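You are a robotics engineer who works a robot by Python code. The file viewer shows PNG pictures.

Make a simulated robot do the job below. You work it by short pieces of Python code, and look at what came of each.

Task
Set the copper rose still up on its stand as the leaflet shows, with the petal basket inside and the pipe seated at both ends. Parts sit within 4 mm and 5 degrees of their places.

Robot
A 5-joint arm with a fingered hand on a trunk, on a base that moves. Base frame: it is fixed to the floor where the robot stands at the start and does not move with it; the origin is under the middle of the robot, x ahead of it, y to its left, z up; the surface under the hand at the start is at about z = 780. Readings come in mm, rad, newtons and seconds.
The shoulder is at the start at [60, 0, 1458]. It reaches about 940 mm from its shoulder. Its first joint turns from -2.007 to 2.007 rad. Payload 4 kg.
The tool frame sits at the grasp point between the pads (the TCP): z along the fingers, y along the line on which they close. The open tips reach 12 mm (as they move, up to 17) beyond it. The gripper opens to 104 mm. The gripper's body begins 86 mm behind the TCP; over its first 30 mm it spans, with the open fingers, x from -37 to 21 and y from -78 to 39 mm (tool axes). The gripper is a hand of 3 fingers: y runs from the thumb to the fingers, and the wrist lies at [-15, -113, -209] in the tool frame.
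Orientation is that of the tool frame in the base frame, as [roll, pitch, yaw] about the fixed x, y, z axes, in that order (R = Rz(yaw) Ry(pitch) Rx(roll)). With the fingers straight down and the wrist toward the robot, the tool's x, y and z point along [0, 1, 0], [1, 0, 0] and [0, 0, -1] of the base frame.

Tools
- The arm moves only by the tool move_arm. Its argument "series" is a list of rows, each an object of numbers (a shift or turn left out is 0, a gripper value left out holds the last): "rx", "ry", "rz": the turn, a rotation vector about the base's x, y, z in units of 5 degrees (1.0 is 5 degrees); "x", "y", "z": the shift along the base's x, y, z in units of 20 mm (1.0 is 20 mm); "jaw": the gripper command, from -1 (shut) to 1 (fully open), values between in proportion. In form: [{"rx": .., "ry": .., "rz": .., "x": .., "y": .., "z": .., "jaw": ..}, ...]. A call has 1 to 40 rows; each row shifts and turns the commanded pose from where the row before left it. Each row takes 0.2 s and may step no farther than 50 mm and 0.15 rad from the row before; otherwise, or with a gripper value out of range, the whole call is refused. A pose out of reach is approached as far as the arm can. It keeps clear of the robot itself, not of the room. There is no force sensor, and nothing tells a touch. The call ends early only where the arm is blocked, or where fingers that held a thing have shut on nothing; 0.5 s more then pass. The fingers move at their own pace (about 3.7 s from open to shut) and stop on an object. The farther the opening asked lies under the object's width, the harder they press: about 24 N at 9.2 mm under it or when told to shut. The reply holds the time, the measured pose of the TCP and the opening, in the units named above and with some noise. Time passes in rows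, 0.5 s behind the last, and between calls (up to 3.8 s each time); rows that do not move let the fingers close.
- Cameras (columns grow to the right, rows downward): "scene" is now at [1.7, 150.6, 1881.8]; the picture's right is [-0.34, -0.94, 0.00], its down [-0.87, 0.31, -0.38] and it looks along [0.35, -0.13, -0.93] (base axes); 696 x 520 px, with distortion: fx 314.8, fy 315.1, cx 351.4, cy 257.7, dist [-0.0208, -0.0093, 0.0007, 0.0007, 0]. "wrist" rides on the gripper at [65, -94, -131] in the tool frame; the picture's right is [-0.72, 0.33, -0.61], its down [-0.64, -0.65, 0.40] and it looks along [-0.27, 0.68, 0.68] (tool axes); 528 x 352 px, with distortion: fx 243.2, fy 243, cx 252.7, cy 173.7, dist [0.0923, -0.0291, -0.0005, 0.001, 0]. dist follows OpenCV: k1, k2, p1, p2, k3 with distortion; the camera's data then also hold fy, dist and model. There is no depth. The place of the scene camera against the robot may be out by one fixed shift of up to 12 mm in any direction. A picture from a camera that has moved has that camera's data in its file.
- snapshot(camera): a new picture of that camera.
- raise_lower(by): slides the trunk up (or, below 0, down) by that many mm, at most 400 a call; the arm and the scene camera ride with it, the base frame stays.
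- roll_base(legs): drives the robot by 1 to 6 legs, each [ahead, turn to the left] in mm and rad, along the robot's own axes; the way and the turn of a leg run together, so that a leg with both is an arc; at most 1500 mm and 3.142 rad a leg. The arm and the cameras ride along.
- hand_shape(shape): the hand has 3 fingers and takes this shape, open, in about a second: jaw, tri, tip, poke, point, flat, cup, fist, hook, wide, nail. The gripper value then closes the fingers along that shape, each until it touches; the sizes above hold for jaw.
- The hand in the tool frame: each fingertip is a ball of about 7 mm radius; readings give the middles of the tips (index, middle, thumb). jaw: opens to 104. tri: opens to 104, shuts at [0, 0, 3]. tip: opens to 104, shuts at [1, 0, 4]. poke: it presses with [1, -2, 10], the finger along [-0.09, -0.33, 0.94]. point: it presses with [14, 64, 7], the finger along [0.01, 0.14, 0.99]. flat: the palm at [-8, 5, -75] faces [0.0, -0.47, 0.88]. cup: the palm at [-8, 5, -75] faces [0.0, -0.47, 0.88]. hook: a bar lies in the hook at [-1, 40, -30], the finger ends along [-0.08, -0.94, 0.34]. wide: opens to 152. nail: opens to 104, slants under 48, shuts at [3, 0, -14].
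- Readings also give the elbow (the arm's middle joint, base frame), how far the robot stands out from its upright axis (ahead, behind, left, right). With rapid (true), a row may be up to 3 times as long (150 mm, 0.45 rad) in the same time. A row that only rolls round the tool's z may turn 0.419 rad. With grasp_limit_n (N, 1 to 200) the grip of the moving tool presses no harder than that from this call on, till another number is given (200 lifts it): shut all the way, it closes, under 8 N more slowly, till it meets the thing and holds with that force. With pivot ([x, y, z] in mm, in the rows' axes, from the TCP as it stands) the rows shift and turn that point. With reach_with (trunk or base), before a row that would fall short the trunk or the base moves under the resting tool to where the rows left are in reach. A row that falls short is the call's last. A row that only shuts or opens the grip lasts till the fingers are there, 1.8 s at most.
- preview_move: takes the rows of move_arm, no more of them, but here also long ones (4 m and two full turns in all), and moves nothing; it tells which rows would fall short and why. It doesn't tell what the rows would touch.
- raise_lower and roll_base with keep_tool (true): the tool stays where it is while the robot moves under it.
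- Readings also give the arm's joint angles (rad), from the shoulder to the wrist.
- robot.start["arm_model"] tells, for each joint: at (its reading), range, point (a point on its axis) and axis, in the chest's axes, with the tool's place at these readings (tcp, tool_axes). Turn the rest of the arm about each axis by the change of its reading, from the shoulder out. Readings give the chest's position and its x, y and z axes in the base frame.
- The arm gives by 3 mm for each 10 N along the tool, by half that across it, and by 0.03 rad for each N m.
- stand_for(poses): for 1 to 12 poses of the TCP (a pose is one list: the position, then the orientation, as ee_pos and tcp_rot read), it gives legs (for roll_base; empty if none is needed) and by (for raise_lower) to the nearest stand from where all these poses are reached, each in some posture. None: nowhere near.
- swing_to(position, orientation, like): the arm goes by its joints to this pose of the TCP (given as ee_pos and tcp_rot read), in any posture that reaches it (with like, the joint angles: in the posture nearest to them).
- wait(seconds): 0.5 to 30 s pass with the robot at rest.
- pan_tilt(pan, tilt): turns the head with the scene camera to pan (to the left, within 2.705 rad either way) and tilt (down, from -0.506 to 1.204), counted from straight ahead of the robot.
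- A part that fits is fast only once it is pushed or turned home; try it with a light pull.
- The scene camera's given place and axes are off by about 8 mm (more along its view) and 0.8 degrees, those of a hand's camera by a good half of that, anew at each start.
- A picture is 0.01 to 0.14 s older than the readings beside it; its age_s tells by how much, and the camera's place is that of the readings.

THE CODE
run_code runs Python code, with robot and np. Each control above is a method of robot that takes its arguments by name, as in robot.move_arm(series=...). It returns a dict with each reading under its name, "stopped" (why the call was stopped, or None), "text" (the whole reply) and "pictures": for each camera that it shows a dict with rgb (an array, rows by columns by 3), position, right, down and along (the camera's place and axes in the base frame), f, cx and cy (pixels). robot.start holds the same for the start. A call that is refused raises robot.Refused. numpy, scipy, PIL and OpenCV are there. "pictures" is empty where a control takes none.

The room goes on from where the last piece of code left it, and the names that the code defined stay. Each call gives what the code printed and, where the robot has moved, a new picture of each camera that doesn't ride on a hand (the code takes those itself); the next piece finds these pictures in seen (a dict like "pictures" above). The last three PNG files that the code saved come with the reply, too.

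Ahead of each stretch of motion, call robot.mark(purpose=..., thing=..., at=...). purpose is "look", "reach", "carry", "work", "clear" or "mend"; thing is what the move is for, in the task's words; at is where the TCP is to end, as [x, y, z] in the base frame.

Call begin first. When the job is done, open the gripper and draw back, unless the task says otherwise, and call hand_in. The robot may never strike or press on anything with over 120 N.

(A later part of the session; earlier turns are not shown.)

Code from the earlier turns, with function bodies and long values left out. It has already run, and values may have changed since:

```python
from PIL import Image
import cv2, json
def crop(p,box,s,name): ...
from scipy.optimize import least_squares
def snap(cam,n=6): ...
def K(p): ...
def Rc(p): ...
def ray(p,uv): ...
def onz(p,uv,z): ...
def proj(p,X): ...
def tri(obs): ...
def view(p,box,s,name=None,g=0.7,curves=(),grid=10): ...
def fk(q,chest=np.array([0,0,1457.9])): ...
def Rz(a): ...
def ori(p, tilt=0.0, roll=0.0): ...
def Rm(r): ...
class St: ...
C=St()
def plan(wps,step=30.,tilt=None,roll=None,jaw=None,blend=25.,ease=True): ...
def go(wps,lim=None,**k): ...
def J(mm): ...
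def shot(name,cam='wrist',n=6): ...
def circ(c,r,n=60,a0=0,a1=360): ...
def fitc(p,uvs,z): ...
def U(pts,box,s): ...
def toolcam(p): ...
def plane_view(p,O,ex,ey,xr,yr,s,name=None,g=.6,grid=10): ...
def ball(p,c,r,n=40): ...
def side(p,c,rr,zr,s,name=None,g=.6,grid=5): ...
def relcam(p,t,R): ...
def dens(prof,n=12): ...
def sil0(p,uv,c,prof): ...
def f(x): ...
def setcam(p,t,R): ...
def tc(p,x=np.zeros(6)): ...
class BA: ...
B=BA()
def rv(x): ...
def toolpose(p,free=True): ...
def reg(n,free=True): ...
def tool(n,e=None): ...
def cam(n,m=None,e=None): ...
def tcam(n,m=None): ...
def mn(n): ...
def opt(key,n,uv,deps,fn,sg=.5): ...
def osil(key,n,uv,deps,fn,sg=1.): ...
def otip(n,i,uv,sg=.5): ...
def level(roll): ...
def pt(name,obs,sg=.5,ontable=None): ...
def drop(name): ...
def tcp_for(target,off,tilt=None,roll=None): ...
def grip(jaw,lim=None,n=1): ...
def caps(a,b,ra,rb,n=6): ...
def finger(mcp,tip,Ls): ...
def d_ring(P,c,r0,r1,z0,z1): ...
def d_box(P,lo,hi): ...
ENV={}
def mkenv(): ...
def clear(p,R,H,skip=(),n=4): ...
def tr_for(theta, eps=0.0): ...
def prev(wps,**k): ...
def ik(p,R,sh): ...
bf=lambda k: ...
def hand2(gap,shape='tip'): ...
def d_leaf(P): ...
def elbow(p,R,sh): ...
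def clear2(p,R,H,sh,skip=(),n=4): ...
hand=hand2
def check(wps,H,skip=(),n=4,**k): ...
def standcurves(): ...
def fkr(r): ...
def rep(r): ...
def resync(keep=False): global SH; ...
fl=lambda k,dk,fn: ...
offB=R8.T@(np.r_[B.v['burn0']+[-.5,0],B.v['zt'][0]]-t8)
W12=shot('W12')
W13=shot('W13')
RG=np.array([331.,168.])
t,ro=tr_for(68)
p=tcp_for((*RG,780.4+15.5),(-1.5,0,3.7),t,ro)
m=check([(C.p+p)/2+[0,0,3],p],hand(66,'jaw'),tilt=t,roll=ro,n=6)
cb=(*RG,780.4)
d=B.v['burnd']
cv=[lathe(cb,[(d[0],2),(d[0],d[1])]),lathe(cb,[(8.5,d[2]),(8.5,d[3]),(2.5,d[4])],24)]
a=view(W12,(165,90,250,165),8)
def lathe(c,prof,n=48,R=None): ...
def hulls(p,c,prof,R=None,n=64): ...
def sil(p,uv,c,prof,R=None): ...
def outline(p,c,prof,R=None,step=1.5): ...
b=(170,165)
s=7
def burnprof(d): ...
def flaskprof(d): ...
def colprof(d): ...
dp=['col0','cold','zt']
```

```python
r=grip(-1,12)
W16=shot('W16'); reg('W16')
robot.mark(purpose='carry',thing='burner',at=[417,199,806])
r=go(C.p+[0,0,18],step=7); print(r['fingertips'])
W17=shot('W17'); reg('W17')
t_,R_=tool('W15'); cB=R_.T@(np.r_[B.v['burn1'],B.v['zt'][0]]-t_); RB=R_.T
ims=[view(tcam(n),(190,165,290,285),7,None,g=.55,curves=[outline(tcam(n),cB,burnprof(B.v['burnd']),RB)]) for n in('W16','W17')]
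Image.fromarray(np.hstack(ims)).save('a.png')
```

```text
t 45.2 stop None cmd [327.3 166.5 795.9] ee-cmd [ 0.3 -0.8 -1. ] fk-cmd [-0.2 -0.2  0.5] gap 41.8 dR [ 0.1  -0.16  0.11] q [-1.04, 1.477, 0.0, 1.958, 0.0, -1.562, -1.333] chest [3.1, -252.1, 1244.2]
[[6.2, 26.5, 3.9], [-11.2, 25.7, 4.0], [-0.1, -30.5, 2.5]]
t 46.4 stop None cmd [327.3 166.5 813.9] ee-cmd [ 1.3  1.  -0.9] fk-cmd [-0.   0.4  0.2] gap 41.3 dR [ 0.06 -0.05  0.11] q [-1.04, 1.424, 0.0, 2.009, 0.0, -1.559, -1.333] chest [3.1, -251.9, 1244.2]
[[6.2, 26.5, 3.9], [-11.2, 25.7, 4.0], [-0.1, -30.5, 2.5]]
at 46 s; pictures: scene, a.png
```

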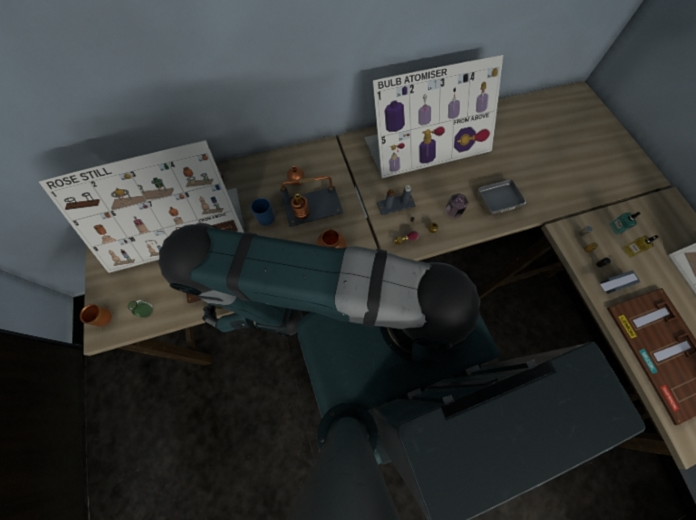

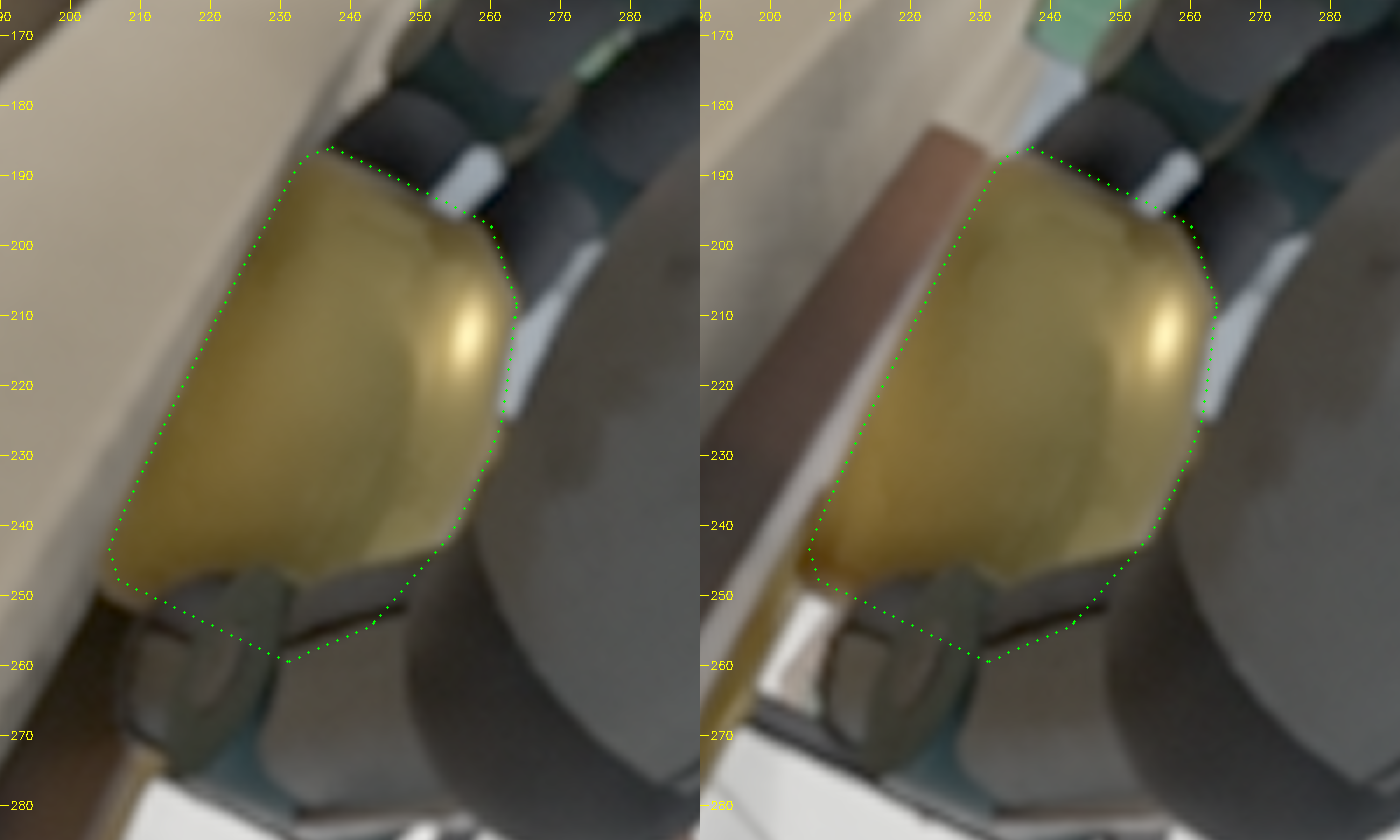

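```python
mkenv(); ENV['leaf']=d_leaf
def fit_held(n,uv,c0,R0_,prof,sg=(1.,1.,1.,2.,2.),sp=.8):
    T=tcam(n)
    def mk(x): return c0+x[:3],R0_@rv([x[3],x[4],0])
    def f(x): c,R=mk(x); return np.r_[sil(T,uv,c,prof,R)/sp,x/np.array(sg)]
    s=least_squares(f,np.zeros(5),diff_step=None,jac=lambda x:np.array([(f(x+.02*e)-f(x-.02*e))/.04 for e in np.eye(5)]).T)
    print('held',s.x.round(2),(s.fun[:len(uv)]*sp).round(1)); return mk(s.x)
cB,RB=fit_held('W17',U([(330,162),(400,190),(470,217),(520,300),(498,400),(450,520),(270,200),(200,345),(140,470),(95,565),(125,597)],(190,165),7),cB,RB,burnprof(B.v['burnd']),(.7,2,1,2,2))
p=tcp_for((*B.v['L'],B.v['zb'][0]+7),cB); print(p,(ori(p,C.tilt,C.roll)@RB)[:,2])
m=check([p],hand(42,'jaw'),n=5)
if m>3:
    r=go(p,step=9); print(r['fingertips'])
    W18=shot('W18'); reg('W18')
    view(cam('W18'),(150,120,330,310),7,'a.png',g=.55,curves=standcurves()+[outline(cam('W18'),(*B.v['L'],B.v['zb'][0]+7),burnprof(B.v['burnd']))])
```

```text
held [ 0.4  -1.02 -0.27  0.48  0.58] [-0.9 -0.3  0.7  1.5 -0.4 -0.8  0.9 -0.2 -0.5  1.   0.5]
[416.35403146 200.23740417 812.63636134] [ 0.01217165 -0.00825255  0.99989187]
joints [ 1.41  1.8  -1.55] [ 1.42  2.   -1.34]
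    (4.6, 'index', 'Lrim', [416.0, 200.0, 813.0])
    (6.1, 'middle', 'Lring', [416.0, 200.0, 813.0])
    (8.1, 'index', 'board', [416.0, 200.0, 813.0])
    (8.7, 'thumb', 'Lring', [416.0, 200.0, 813.0])
    (9.4, 'thenar', 'Lring', [416.0, 200.0, 813.0])
t 49.4 stop None cmd [416.4 200.2 812.6] ee-cmd [ 1.5  0.6 -1.7] fk-cmd [ 0.1  0.8 -1.3] gap 41.1 dR [-0.1 -0.1 -0. ] q [-0.932, 1.414, 0.0, 1.794, 0.0, -1.333, -1.333] chest [3.2, -252.0, 1244.2]
[[6.2, 26.5, 3.9], [-11.2, 25.7, 4.0], [-0.1, -30.5, 2.5]]
at 49 s; pictures: scene, a.png
```

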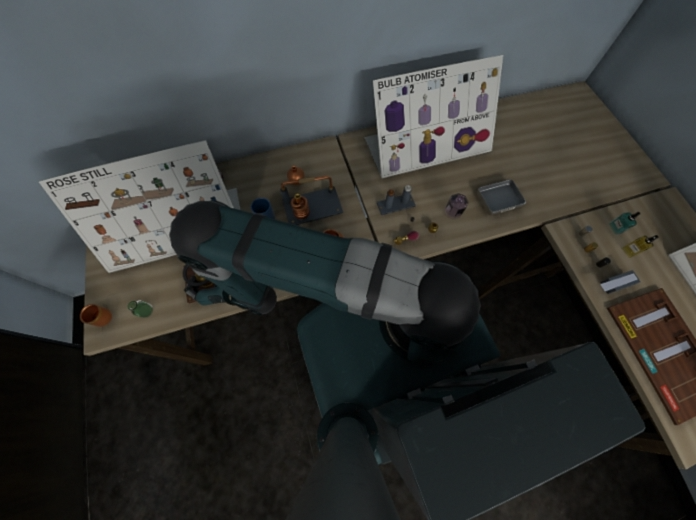

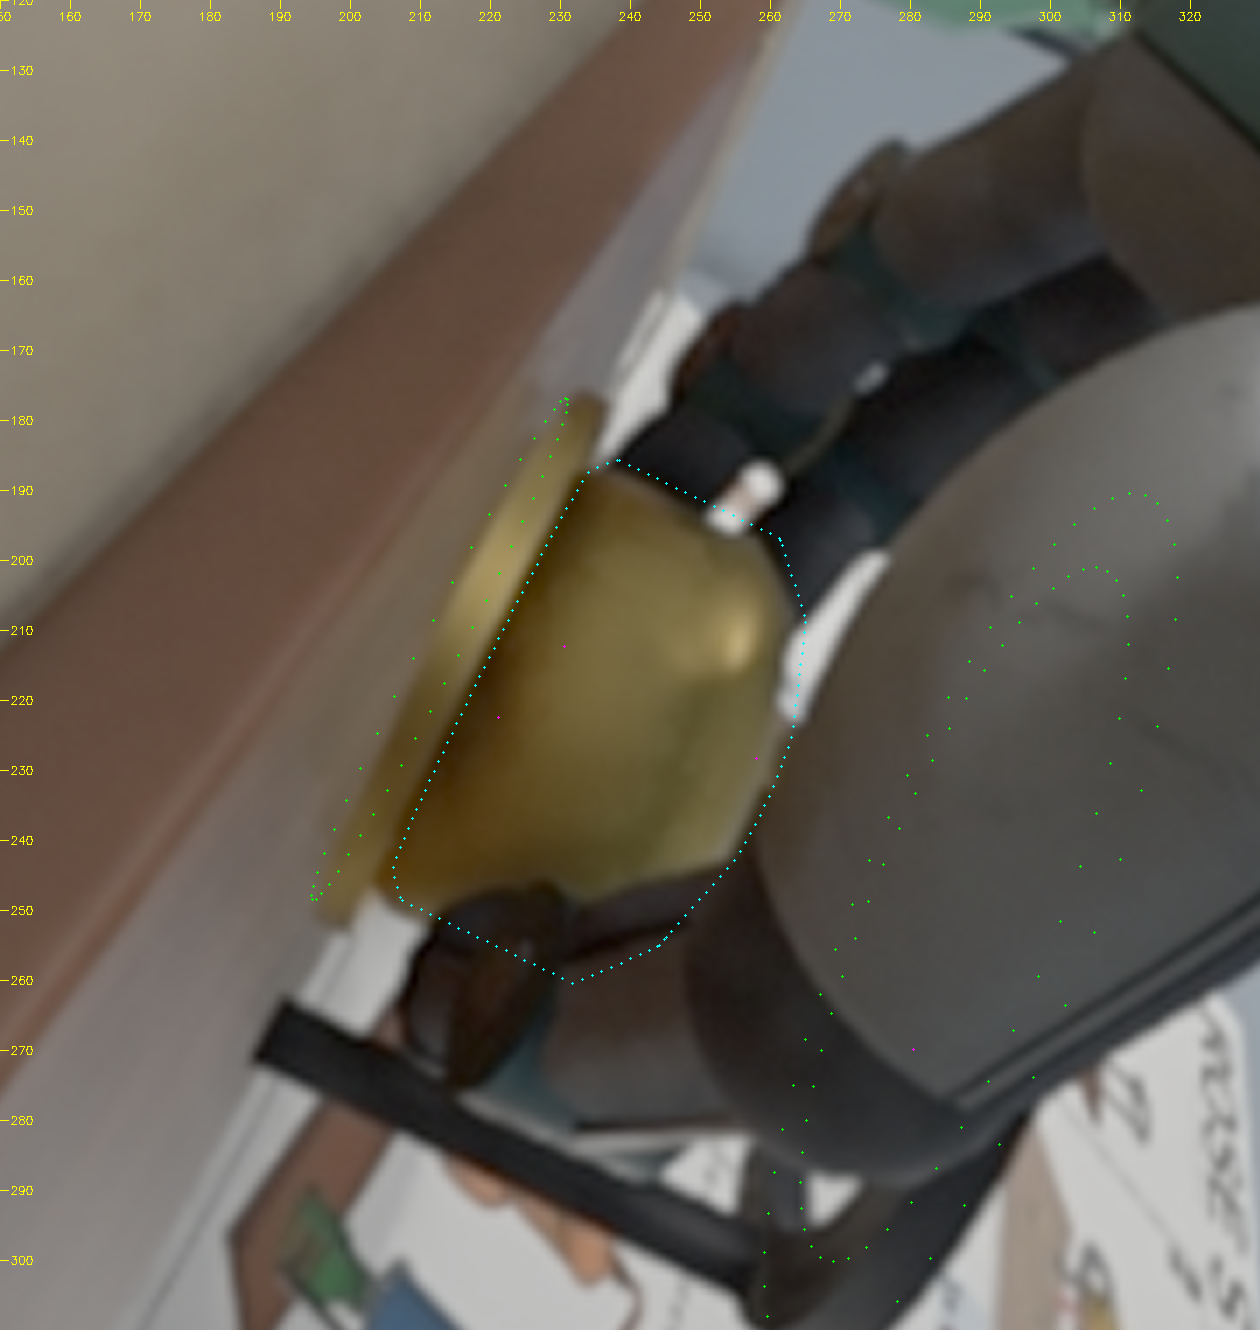

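```python
p=C.p+[-.9,0.1,-4.2]
print(clear(p,ori(p,C.tilt,C.roll),hand(58,'jaw'),n=6))
r=go(p,step=3)
robot.mark(purpose='clear',thing='burner',at=[335,185,812])
r=grip(J(58))
W19=shot('W19'); reg('W19')
view(cam('W19'),(150,120,330,310),7,'a.png',g=.55,curves=standcurves()+[outline(cam('W19'),(*B.v['L'],B.v['zb'][0]),burnprof(B.v['burnd']))])
print(C.R[:,2])
```

```text
[(3.9, 'index', 'board'), (4.5, 'index', 'Lrim'), (7.3, 'thumb', 'Lrim'), (7.4, 'cam', 'table'), (9.3, 'thumb', 'board'), (12.4, 'thenar', 'Lring')]
t 50.2 stop None cmd [415.5 200.3 808.4] ee-cmd [1.8 1.1 0.5] fk-cmd [-0.6  0.6  1.2] gap 40.8 dR [ 0.14 -0.15  0.06] q [-0.934, 1.422, 0.0, 1.789, 0.0, -1.339, -1.332] chest [2.8, -252.4, 1244.3]
t 51.3 stop None cmd [415.5 200.3 808.4] ee-cmd [ 1.1  0.6 -1.5] fk-cmd [-0.5  0.8 -0.2] gap 58.6 dR [-0.09 -0.04 -0.03] q [-0.934, 1.424, 0.0, 1.787, 0.0, -1.337, -1.333] chest [3.1, -252.0, 1244.2]
[[6.4, 37.6, 3.4], [-12.1, 35.8, 3.6], [0.7, -37.3, 3.6]]
[ 0.8913783   0.25517568 -0.37460659]
at 51 s; pictures: scene, a.png
```

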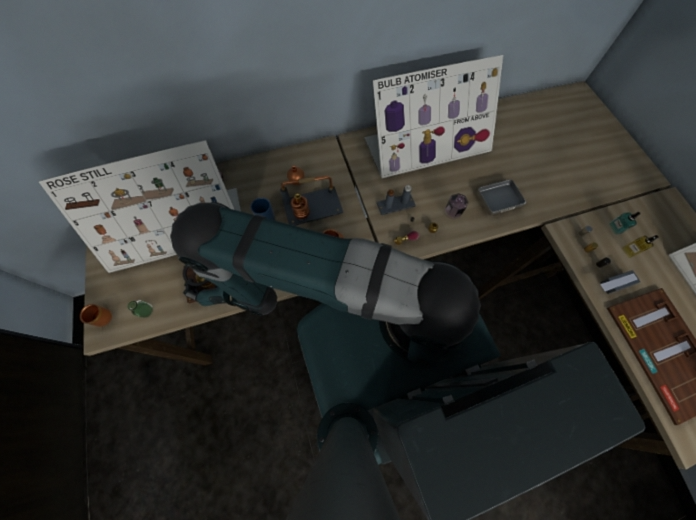

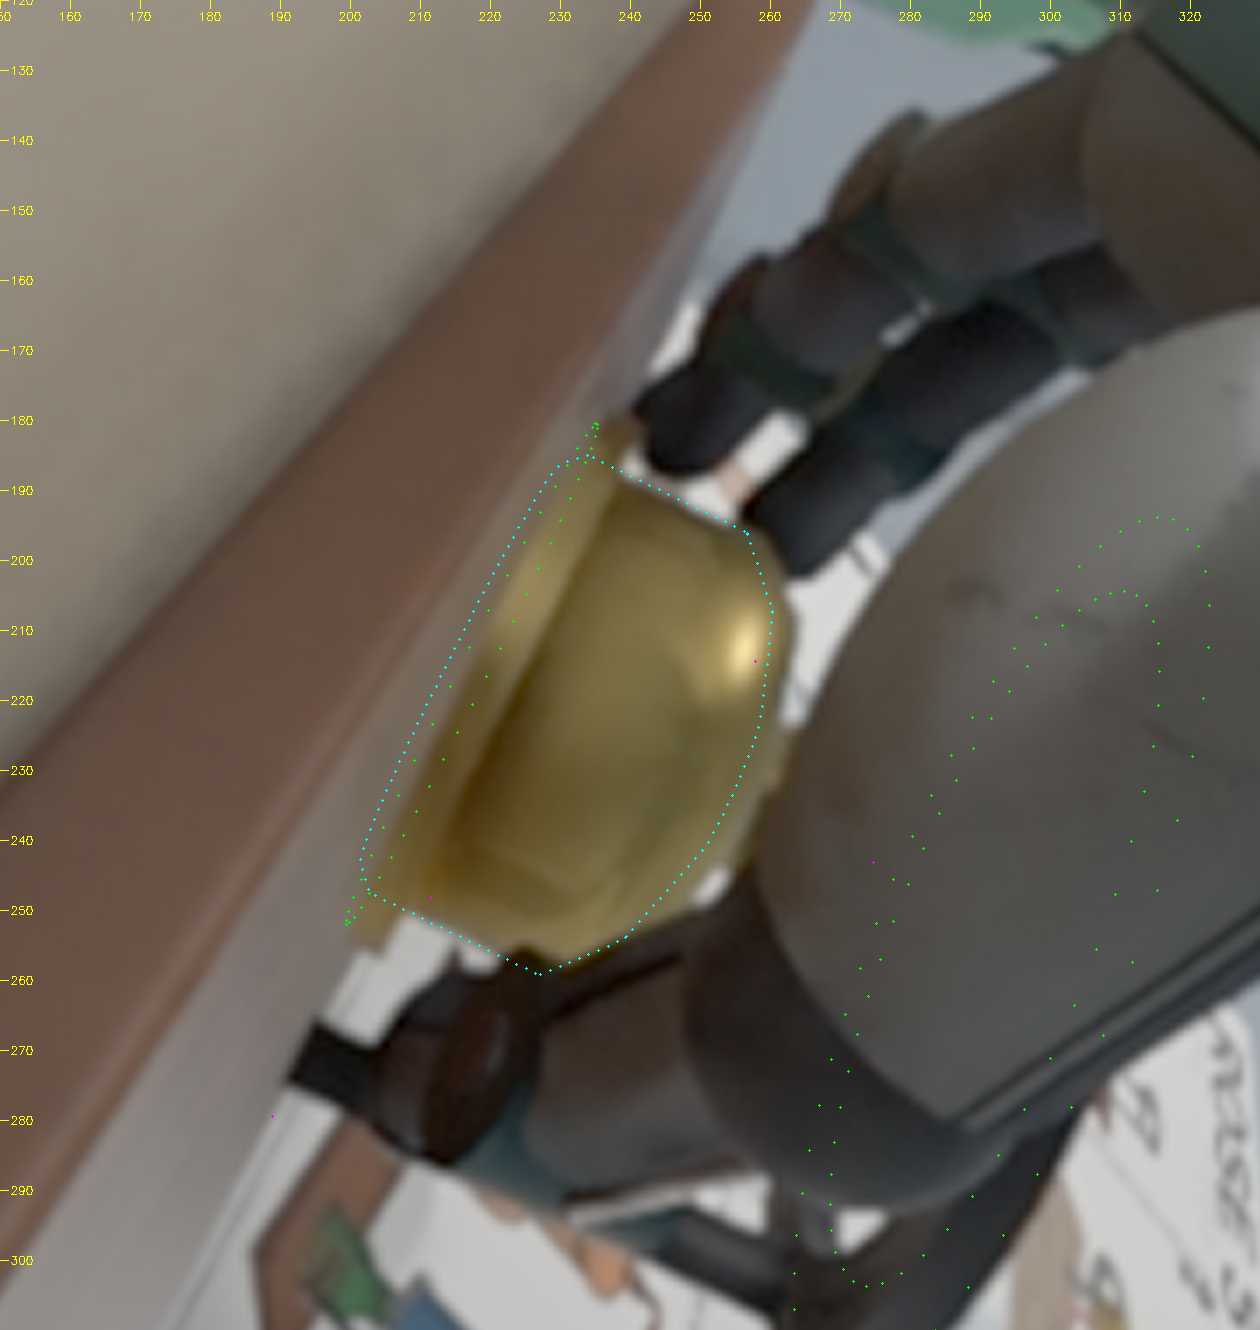

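```python
ENV['burner']=lambda P:np.minimum(d_ring(P,B.v['L'],0,24,790,818),d_ring(P,B.v['L'],0,9,790,836))
ENV['flask']=lambda P:d_ring(P,B.v['flask0'],0,22,780,842)
ENV['col']=lambda P:d_ring(P,B.v['col0'],0,27,780,839)
t,ro=tr_for(60)
pR=tcp_for((*B.v['Rr'],792+19),(-1,0,3.7),t,ro); print('place',clear(pR,ori(pR,t,ro),hand(54,'jaw'),n=6),clear(pR+[0,0,8],ori(pR,t,ro),hand(40,'jaw'),n=3))
pF=tcp_for((*B.v['flask0'],780.3+19),(-1,0,3.7),t,ro); RF=ori(pF,t,ro); zf=RF[:,2]*[1,1,0]; zf/=np.linalg.norm(zf)
print('pick',clear(pF,RF,hand(64,'jaw'),n=6))
w1=C.p+np.array([-.96,-.275,0])*75+[0,0,6]
m=check([w1],hand(58,'jaw'))
if m>2:
    r=go(w1,step=16)
    W20=shot('W20'); reg('W20')
    side(cam('W20'),B.v['L'],55,(775,860),11,'a.png')
    robot.mark(purpose='reach',thing='flask',at=[float(v) for v in pF])
    wp=[[312,260,818],pF-zf*62+[0,0,8]]
    m=check(wp,hand(64,'jaw'),tilt=t,roll=ro)
    if m>4:
        r=go(wp,tilt=t,roll=ro,jaw=J(64),step=25,blend=40)
        W21=shot('W21'); reg('W21')
        view(cam('W21'),(150,120,330,310),7,'b.png',g=.6,curves=[outline(cam('W21'),(*B.v['flask0'],B.v['zt'][0]),flaskprof(B.v['flaskd']))])
```

```text
place [(6.6, 'index', 'Rrrim'), (7.3, 'index', 'board'), (11.1, 'thumb', 'Rrrim'), (12.5, 'thumb', 'board'), (15.1, 'middle', 'Rrpost39'), (15.9, 'thumb', 'Rrpost-41')] [(10.9, 'middle', 'Rrpost39'), (11.9, 'index', 'Rrrim'), (12.7, 'thumb', 'Rrpost-41')]
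pick [(6.1, 'index', 'table'), (10.3, 'thumb', 'flask'), (10.4, 'index', 'flask'), (10.7, 'middle', 'flask'), (11.3, 'thumb', 'table'), (20.8, 'middle', 'table')]
joints [ 1.41  1.8  -1.5 ] [ 1.42  1.96 -1.35]
    (4.3, 'index', 'board', [411.0, 199.0, 809.0])
    (4.7, 'thumb', 'burner', [411.0, 199.0, 809.0])
    (5.4, 'index', 'Lrim', [411.0, 199.0, 809.0])
    (6.8, 'middle', 'burner', [411.0, 199.0, 809.0])
t 52.9 stop None cmd [343.5 179.7 814.4] ee-cmd [ 0.8  1.7 -1.1] fk-cmd [-0.1  0.4  0.6] gap 58.1 dR [ 0.32  0.11 -0.05] q [-1.025, 1.415, 0.0, 1.962, 0.0, -1.508, -1.33] chest [3.1, -252.1, 1244.2]
joints [ 1.36  1.51 -1.49] [ 1.41  1.96 -0.94]
    (14.1, 'index', 'table', [320.0, 360.0, 808.0])
    (15.5, 'thumb', 'board', [342.0, 184.0, 815.0])
    (19.3, 'thumb', 'table', [320.0, 360.0, 808.0])
    (28.6, 'index', 'board', [342.0, 184.0, 815.0])
t 55.4 stop None cmd [320.3 359.9 808.3] ee-cmd [ 2.4 -0.6 -1.6] fk-cmd [ 0.8 -0.3  0.3] gap 63.2 dR [ 0.06 -0.15  0.01] q [-1.185, 1.405, 0.0, 1.513, 0.0, -0.939, -1.237] chest [3.0, -252.0, 1244.2]
at 55 s; pictures: scene, a.png, b.png
```

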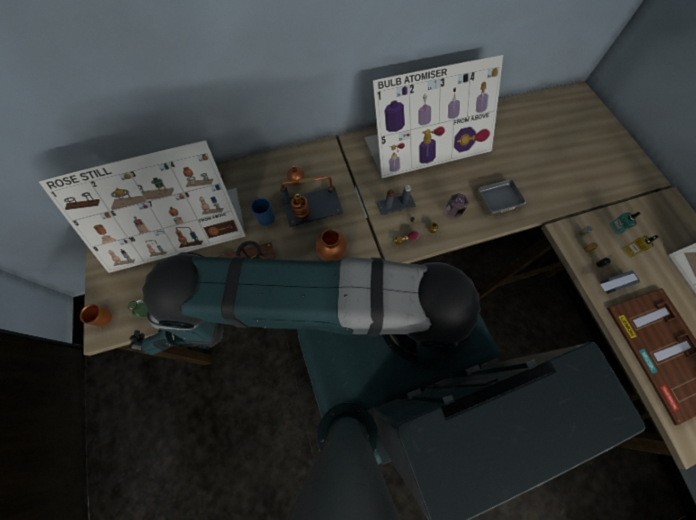

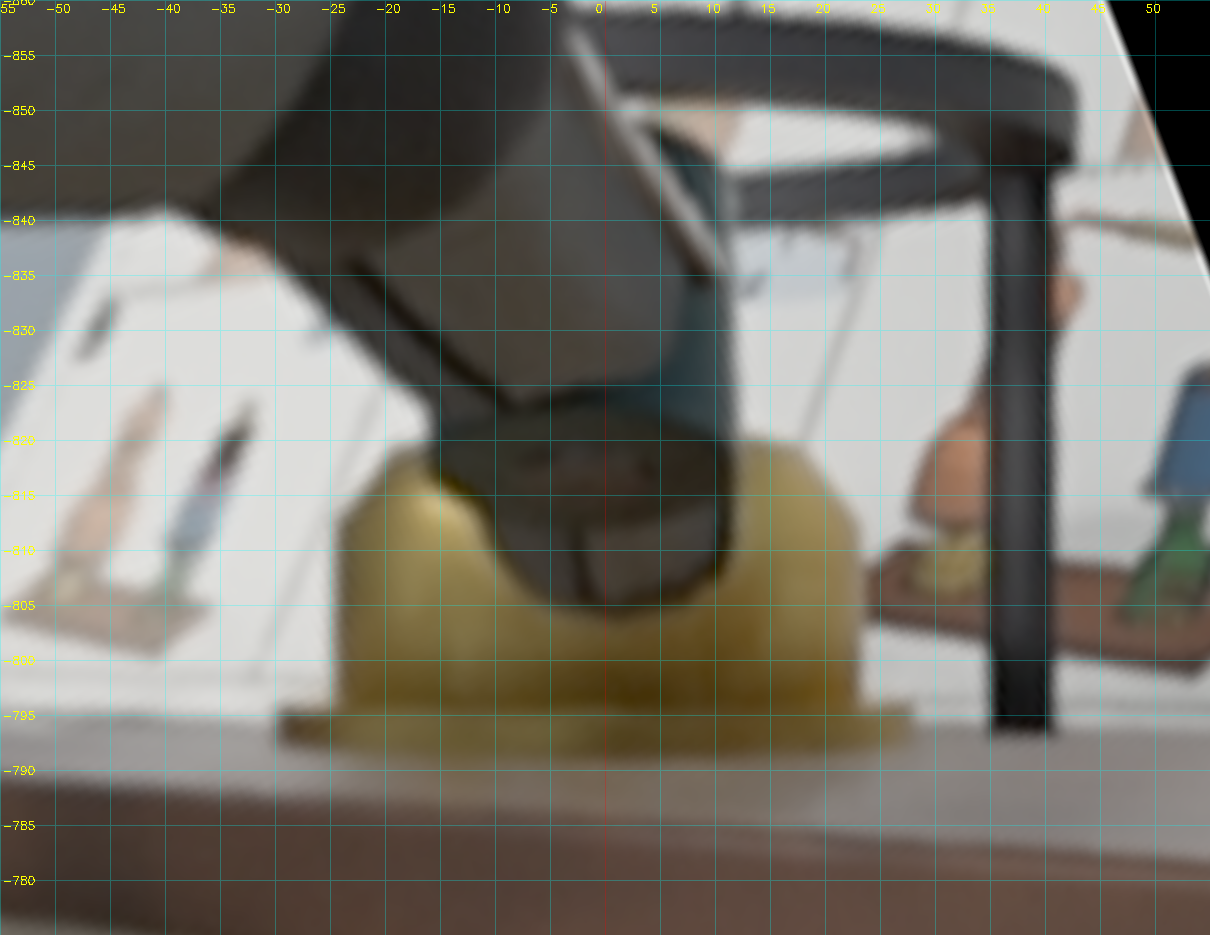

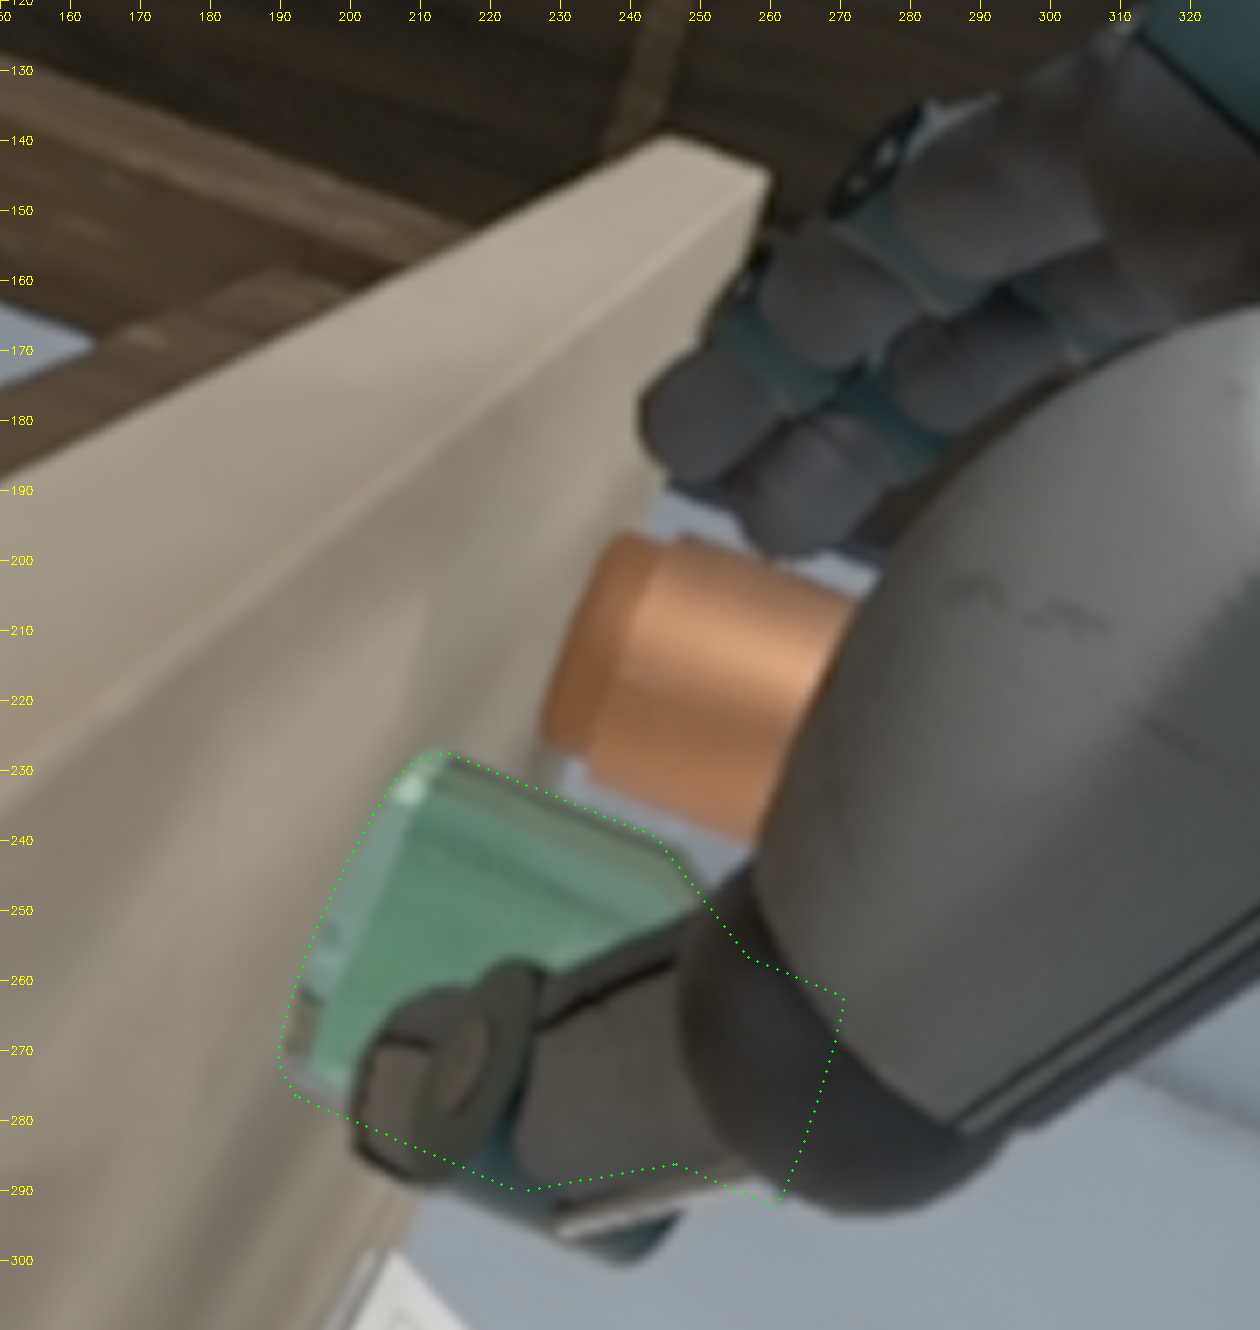

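```python
def SU(n,c,rr,zr,s,pts):
    p=cam(n); d=np.array(c[:2])-p['position'][:2]; d/=np.linalg.norm(d); pts=np.array(pts,float)
    return proj(p,np.array([c[0],c[1],0])+(pts[:,0:1]/s-rr)*np.array([d[1],-d[0],0])+(zr[1]-pts[:,1:2]/s)*np.array([0,0,1]))
uv=SU('W20',B.v['L'],55,(775,860),11,[(277,728),(300,709),(890,706),(914,728),(600,762),(400,757),(800,757)])
osil('Lrim','W20',uv,*fl('L','Ld',lambda d:[(d[3]+1.6,0),(d[3]+1.6,3.2)]),.7)
uv=SU('W20',B.v['L'],55,(775,860),11,[(1077,120),(1040,68),(900,35),(700,15),(800,225),(950,205)])
osil('Lo','W20',uv,*fl('L','Ld',lambda d:[(d[1],d[0]-5),(d[1],d[0])]),.7)
b=(150,120);s=7
osil('fl','W21',U([(440,752),(560,795),(675,843),(705,885),(385,800),(320,930),(283,1050),(310,1100)],b,s),['flask0','flaskd','zt'],bf(flaskprof),.7)
osil('col','W21',U([(625,532),(655,540),(690,534),(780,565),(850,597),(590,590),(555,665),(540,735),(570,755),(600,785),(680,818),(740,843)],b,s),['col0','cold','zt'],bf(colprof),.7)
pt('tcorner',dict(W21=U((771,177),b,s)),sg=.6); otip('W21',0,U((697,424),b,s)); otip('W21',1,U((793,499),b,s))
B.solve(4); B.show(['mw','zt','zb','L','Rr','Ld','Rd','flask0','flaskd','col0','cold','W21'],bad=1.6)
pF=tcp_for((*B.v['flask0'],780.3+19),(-1,-.7,3.7)); print(pF)
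if check([pF],hand(64,'jaw'))>3:
    r=go([pF-zf*25+[0,0,1],pF],step=14)
    W22=shot('W22'); reg('W22')
    r=grip(-1,10)
    W23=shot('W23'); reg('W23')
    ims=[view(cam(n),(185,160,285,280),7,None,g=.6,curves=[outline(cam(n),(*B.v['flask0'],B.v['zt'][0]),flaskprof(B.v['flaskd']))]) for n in('W22','W23')]
    Image.fromarray(np.hstack(ims)).save('a.png')
```

```text
mw [-2.81  0.69 -2.75 -0.15 -0.    0.71] +- [0.3 0.4 0.3 0.1 0.1 0.1]
zt [780.61] +- [0.4]
zb [791.83] +- [0.5]
L [420.79 200.52] +- [0.4 0.4]
Rr [417.7   50.83] +- [0.4 0.4]
Ld [57.33 43.77 35.24 27.12] +- [0.3 0.2 0.3 0.2]
Rd [88.25 33.12 24.55 24.16] +- [0.7 0.2 0.2 0.2]
flask0 [379.6  387.84] +- [0.8 1.1]
flaskd [21.9  33.43 12.41 48.55 61.25] +- [0.3 1.3 0.6 2.1 1. ]
col0 [393.86 505.3 ] +- [1.1 1.9]
cold [25.89 58.2  22.31  9.27] +- [0.3 1.  0.5 2.7]
W21 [-0.07 -0.   -0.15 -0.03  0.01  0.03] +- [0.4 0.5 0.4 0.1 0.1 0.1]
  BAD ('tip', 'W14', 0) [-0.8  2.5]
  BAD ('tip', 'W15', 0) [-1.   3.3]
  BAD ('tip', 'W21', 1) [1.1 2.3]
[375.95012476 386.9052334  800.2839746 ]
joints [ 1.41  1.29 -0.92] [ 1.49  1.49 -0.79]
    (6.1, 'index', 'table', [376.0, 387.0, 800.0])
    (9.6, 'thumb', 'flask', [376.0, 387.0, 800.0])
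    (11.0, 'middle', 'flask', [371.0, 385.0, 801.0])
    (11.1, 'index', 'flask', [376.0, 387.0, 800.0])
t 56.9 stop None cmd [376.  386.9 800.3] ee-cmd [ 1.6  0.5 -2.6] fk-cmd [ 0.5  1.4 -0.5] gap 63.2 dR [ 0.03 -0.1   0.03] q [-1.126, 1.491, 0.0, 1.278, 0.0, -0.789, -1.237] chest [3.2, -251.9, 1244.2]
t 58.8 stop None cmd [376.  386.9 800.3] ee-cmd [ 1.1  0.5 -2.6] fk-cmd [ 0.5  1.1 -0.5] gap 35.8 dR [ 0.03 -0.1   0.03] q [-1.126, 1.491, 0.0, 1.279, 0.0, -0.791, -1.237] chest [3.1, -252.0, 1244.2]
[[5.4, 22.9, 3.8], [-11.5, 22.6, 5.2], [-0.4, -28.2, 2.7]]
at 59 s; pictures: scene, a.png
```

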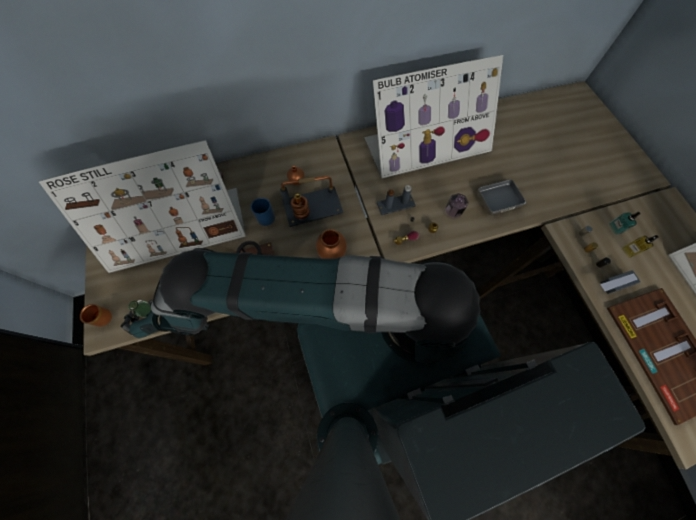

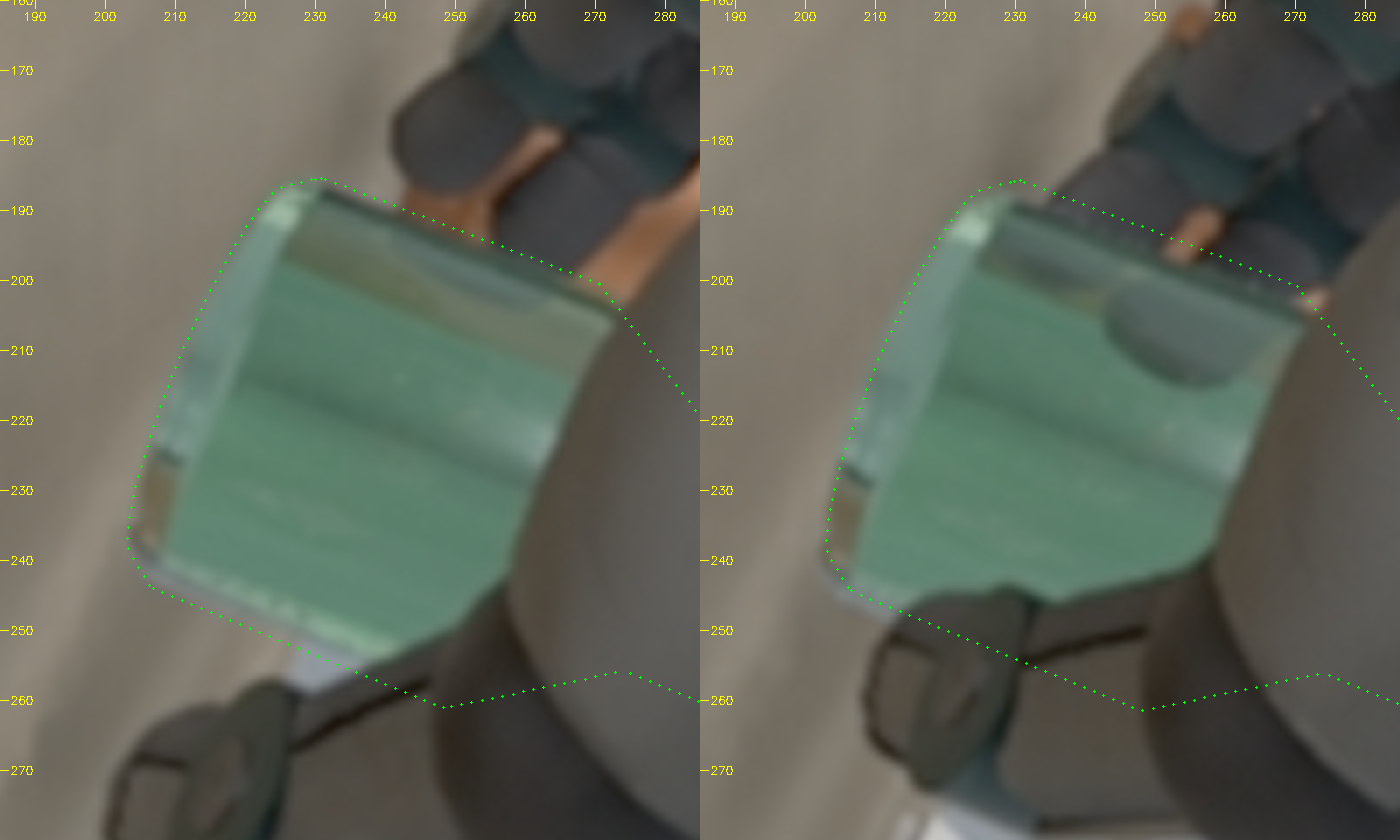

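```python
osil('fl','W22',U([(320,183),(420,222),(520,262),(605,303),(265,205),(200,330),(150,460),(130,545),(160,588),(250,622),(380,662)],(185,160),7),['flask0','flaskd','zt'],bf(flaskprof),.7)
B.solve(3); B.show(['flask0','flaskd','Rr','zb'],bad=3)
t_,R_=tool('W22'); cF=R_.T@(np.r_[B.v['flask0'],B.v['zt'][0]]-t_); RFl=R_.T; print(cF)
del ENV['flask']; mkenv(); ENV['leaf']=d_leaf
pR=tcp_for((*B.v['Rr'],B.v['zb'][0]+9),cF+[0,-2,0]); RR=ori(pR,C.tilt,C.roll); zr=RR[:,2]*[1,1,0]; zr/=np.linalg.norm(zr)
robot.mark(purpose='carry',thing='flask',at=[float(v) for v in pR-[0,0,9]])
wp=[C.p+[-5,-10,30],[318,260,832],[318,110,828],pR-zr*70+[0,0,3]]
if check(wp,hand(38,'jaw'),blend=45)>4:
    r=go(wp,step=24,blend=45); print(r['fingertips'])
    W24=shot('W24'); reg('W24')
    view(cam('W24'),(150,160,330,352),7,'a.png',g=.6,curves=standcurves())
```

```text
flask0 [379.82 388.27] +- [0.7 1.1]
flaskd [21.56 33.13 12.4  49.23 61.28] +- [0.2 1.  0.6 2.1 1. ]
Rr [417.69  50.86] +- [0.4 0.4]
zb [791.83] +- [0.5]
[14.94068211 -0.30201181 11.23456891]
joints [ 1.28  1.3  -1.65] [ 1.47  2.25 -0.8 ]
    (10.0, 'index', 'table', [375.0, 386.0, 804.0])
    (15.2, 'thumb', 'table', [375.0, 386.0, 804.0])
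    (22.5, 'thumb', 'board', [345.0, 49.0, 822.0])
    (22.8, 'index', 'board', [345.0, 49.0, 822.0])
t 63.2 stop None cmd [345.4  49.1 822.4] ee-cmd [-0.4  0.9 -1.3] fk-cmd [-0.1  0.9 -0.9] gap 34.5 dR [-0.11  0.05  0.02] q [-0.857, 1.389, 0.0, 2.246, 0.0, -1.656, -1.236] chest [3.2, -252.1, 1244.2]
[[5.4, 22.9, 3.8], [-11.5, 22.6, 5.2], [-0.4, -28.2, 2.7]]
at 63 s; pictures: scene, a.png
```

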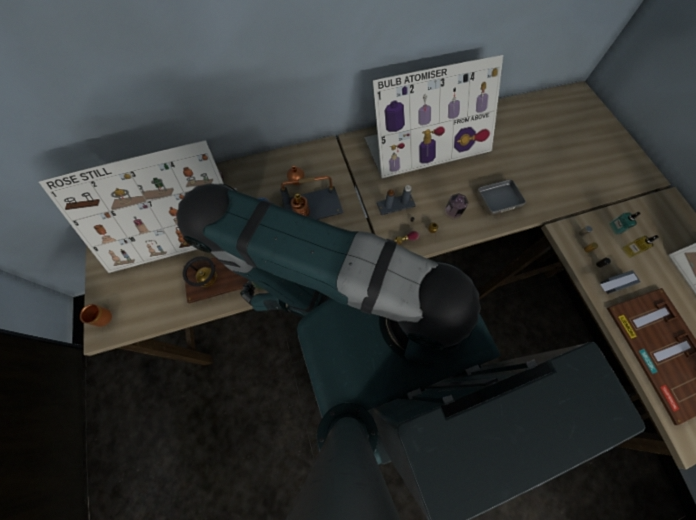

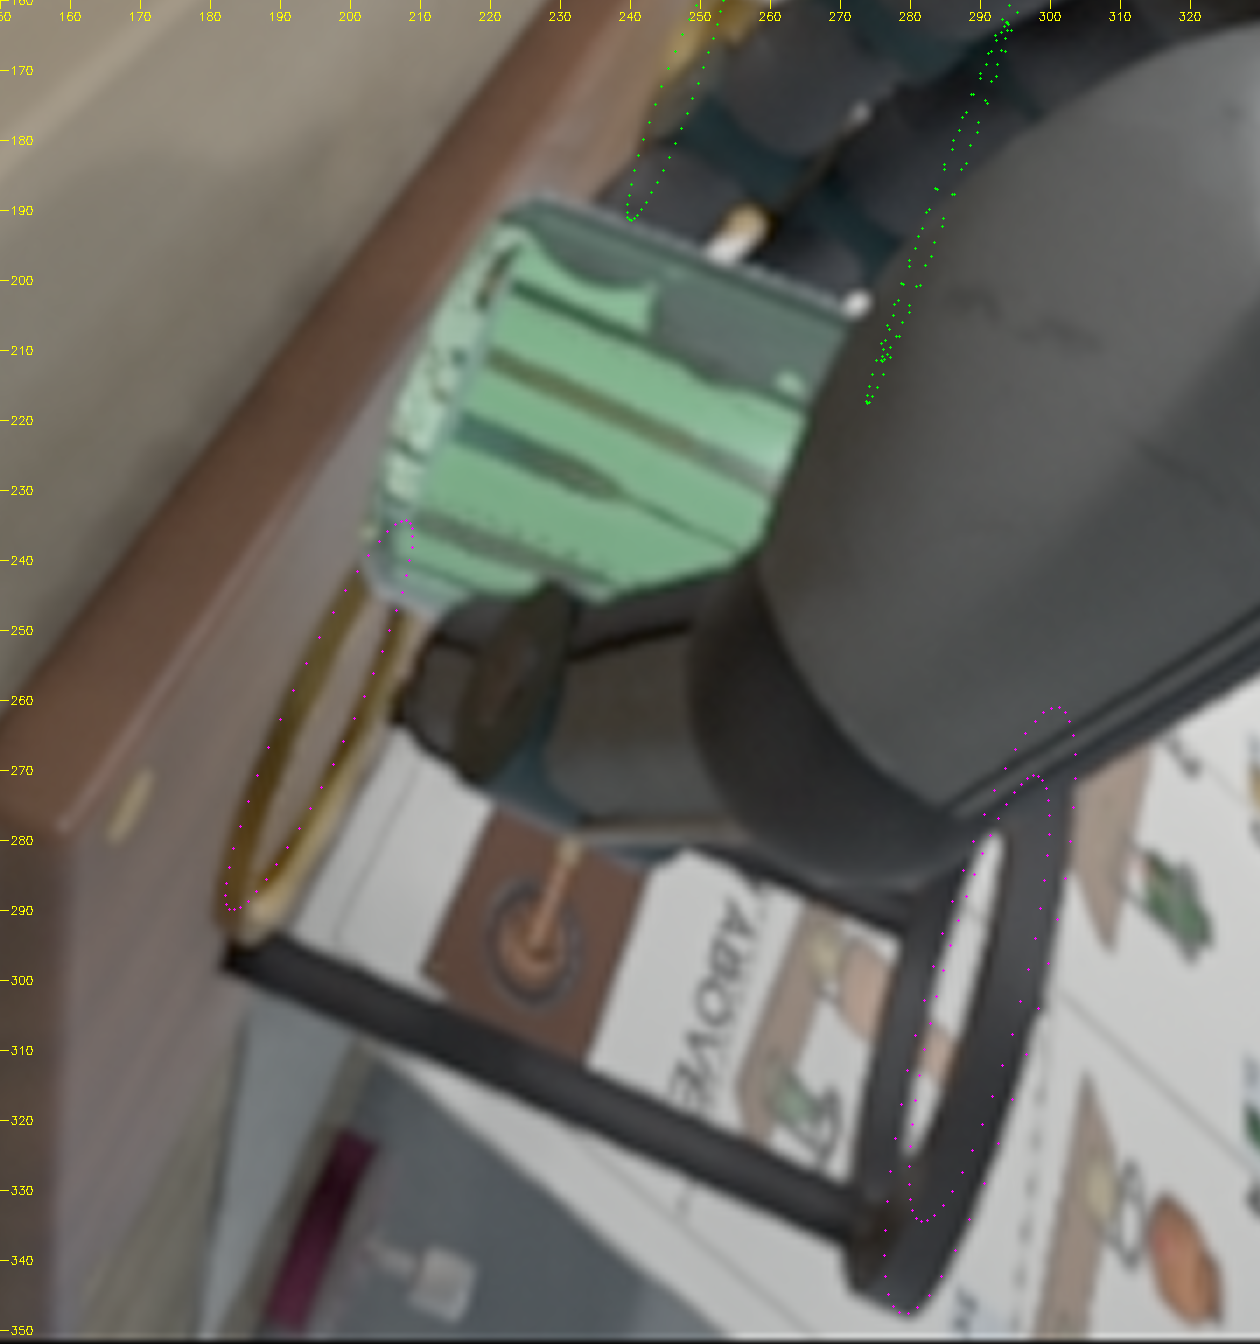

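```python
b=(150,160);s=7
osil('Rrim','W24',U([(213,915),(235,945),(270,930),(340,820),(385,725),(250,780),(300,670),(345,590)],b,s),*fl('Rr','Rd',lambda d:[(d[3]+1.6,0),(d[3]+1.6,3.2)]),.7)
osil('Ro','W24',U([(910,1318),(960,1245),(1020,1080),(1065,880),(843,1260),(865,1300),(865,1100),(895,950)],b,s),*fl('Rr','Rd',lambda d:[(d[1],d[0]-5),(d[1],d[0])]),.7)
opt('knobtop','W24',U((469,1292),b,s),['bask0','baskd','zt'],lambda c,d,z:(*c,z[0]+d[3]),.7)
B.solve(3); B.show(['mw','Rr','Rd','zb','bask0','W24'],bad=2.5)
cF,RFl=fit_held('W24',U([(540,194),(650,232),(760,278),(845,312),(490,220),(425,345),(380,470),(362,555),(390,603),(430,618)],b,s),cF,RFl,flaskprof(B.v['flaskd']),(.7,2.5,.8,1.5,1.5))
pR=tcp_for((*B.v['Rr'],B.v['zb'][0]+7),cF)-[.4,.7,-.7]
if check([pR],hand(36,'jaw'))>4:
    r=go(pR,step=12)
    W25=shot('W25'); reg('W25')
    side(cam('W25'),B.v['Rr'],50,(775,860),12,'a.png')
```

```text
mw [-2.65  0.57 -2.85 -0.17 -0.01  0.74] +- [0.3 0.4 0.3 0.1 0.1 0.1]
Rr [418.01  50.62] +- [0.3 0.3]
Rd [87.04 33.19 24.56 24.39] +- [0.3 0.2 0.2 0.2]
zb [792.31] +- [0.4]
bask0 [778.3  122.07] +- [1.3 0.6]
W24 [-0.36  0.16 -0.85  0.02  0.08 -0.02] +- [0.5 0.4 0.3 0.1 0.1 0.1]
held [ 0.46 -2.05  0.27  0.05 -0.29] [ 0.5 -0.2 -0.8  0.4  0.7 -0.  -0.3  0.1  0.1 -0.1]
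joints [ 1.34  2.13 -1.64] [ 1.38  2.24 -1.5 ]
    (9.5, 'middle', 'Rrpost39', [415.0, 52.0, 819.0])
    (9.6, 'index', 'Rrrim', [415.0, 52.0, 819.0])
    (10.4, 'thumb', 'Rrpost-41', [415.0, 52.0, 819.0])
    (13.1, 'index', 'board', [415.0, 52.0, 819.0])
t 65.3 stop None cmd [415.2  52.1 819.1] ee-cmd [ 0.2  0.5 -2.1] fk-cmd [-0.5  0.4 -0.2] gap 34.5 dR [-0.14 -0.28  0.15] q [-0.744, 1.347, 0.0, 2.131, 0.0, -1.499, -1.241] chest [3.1, -252.0, 1244.2]
at 65 s; pictures: scene, a.png
```

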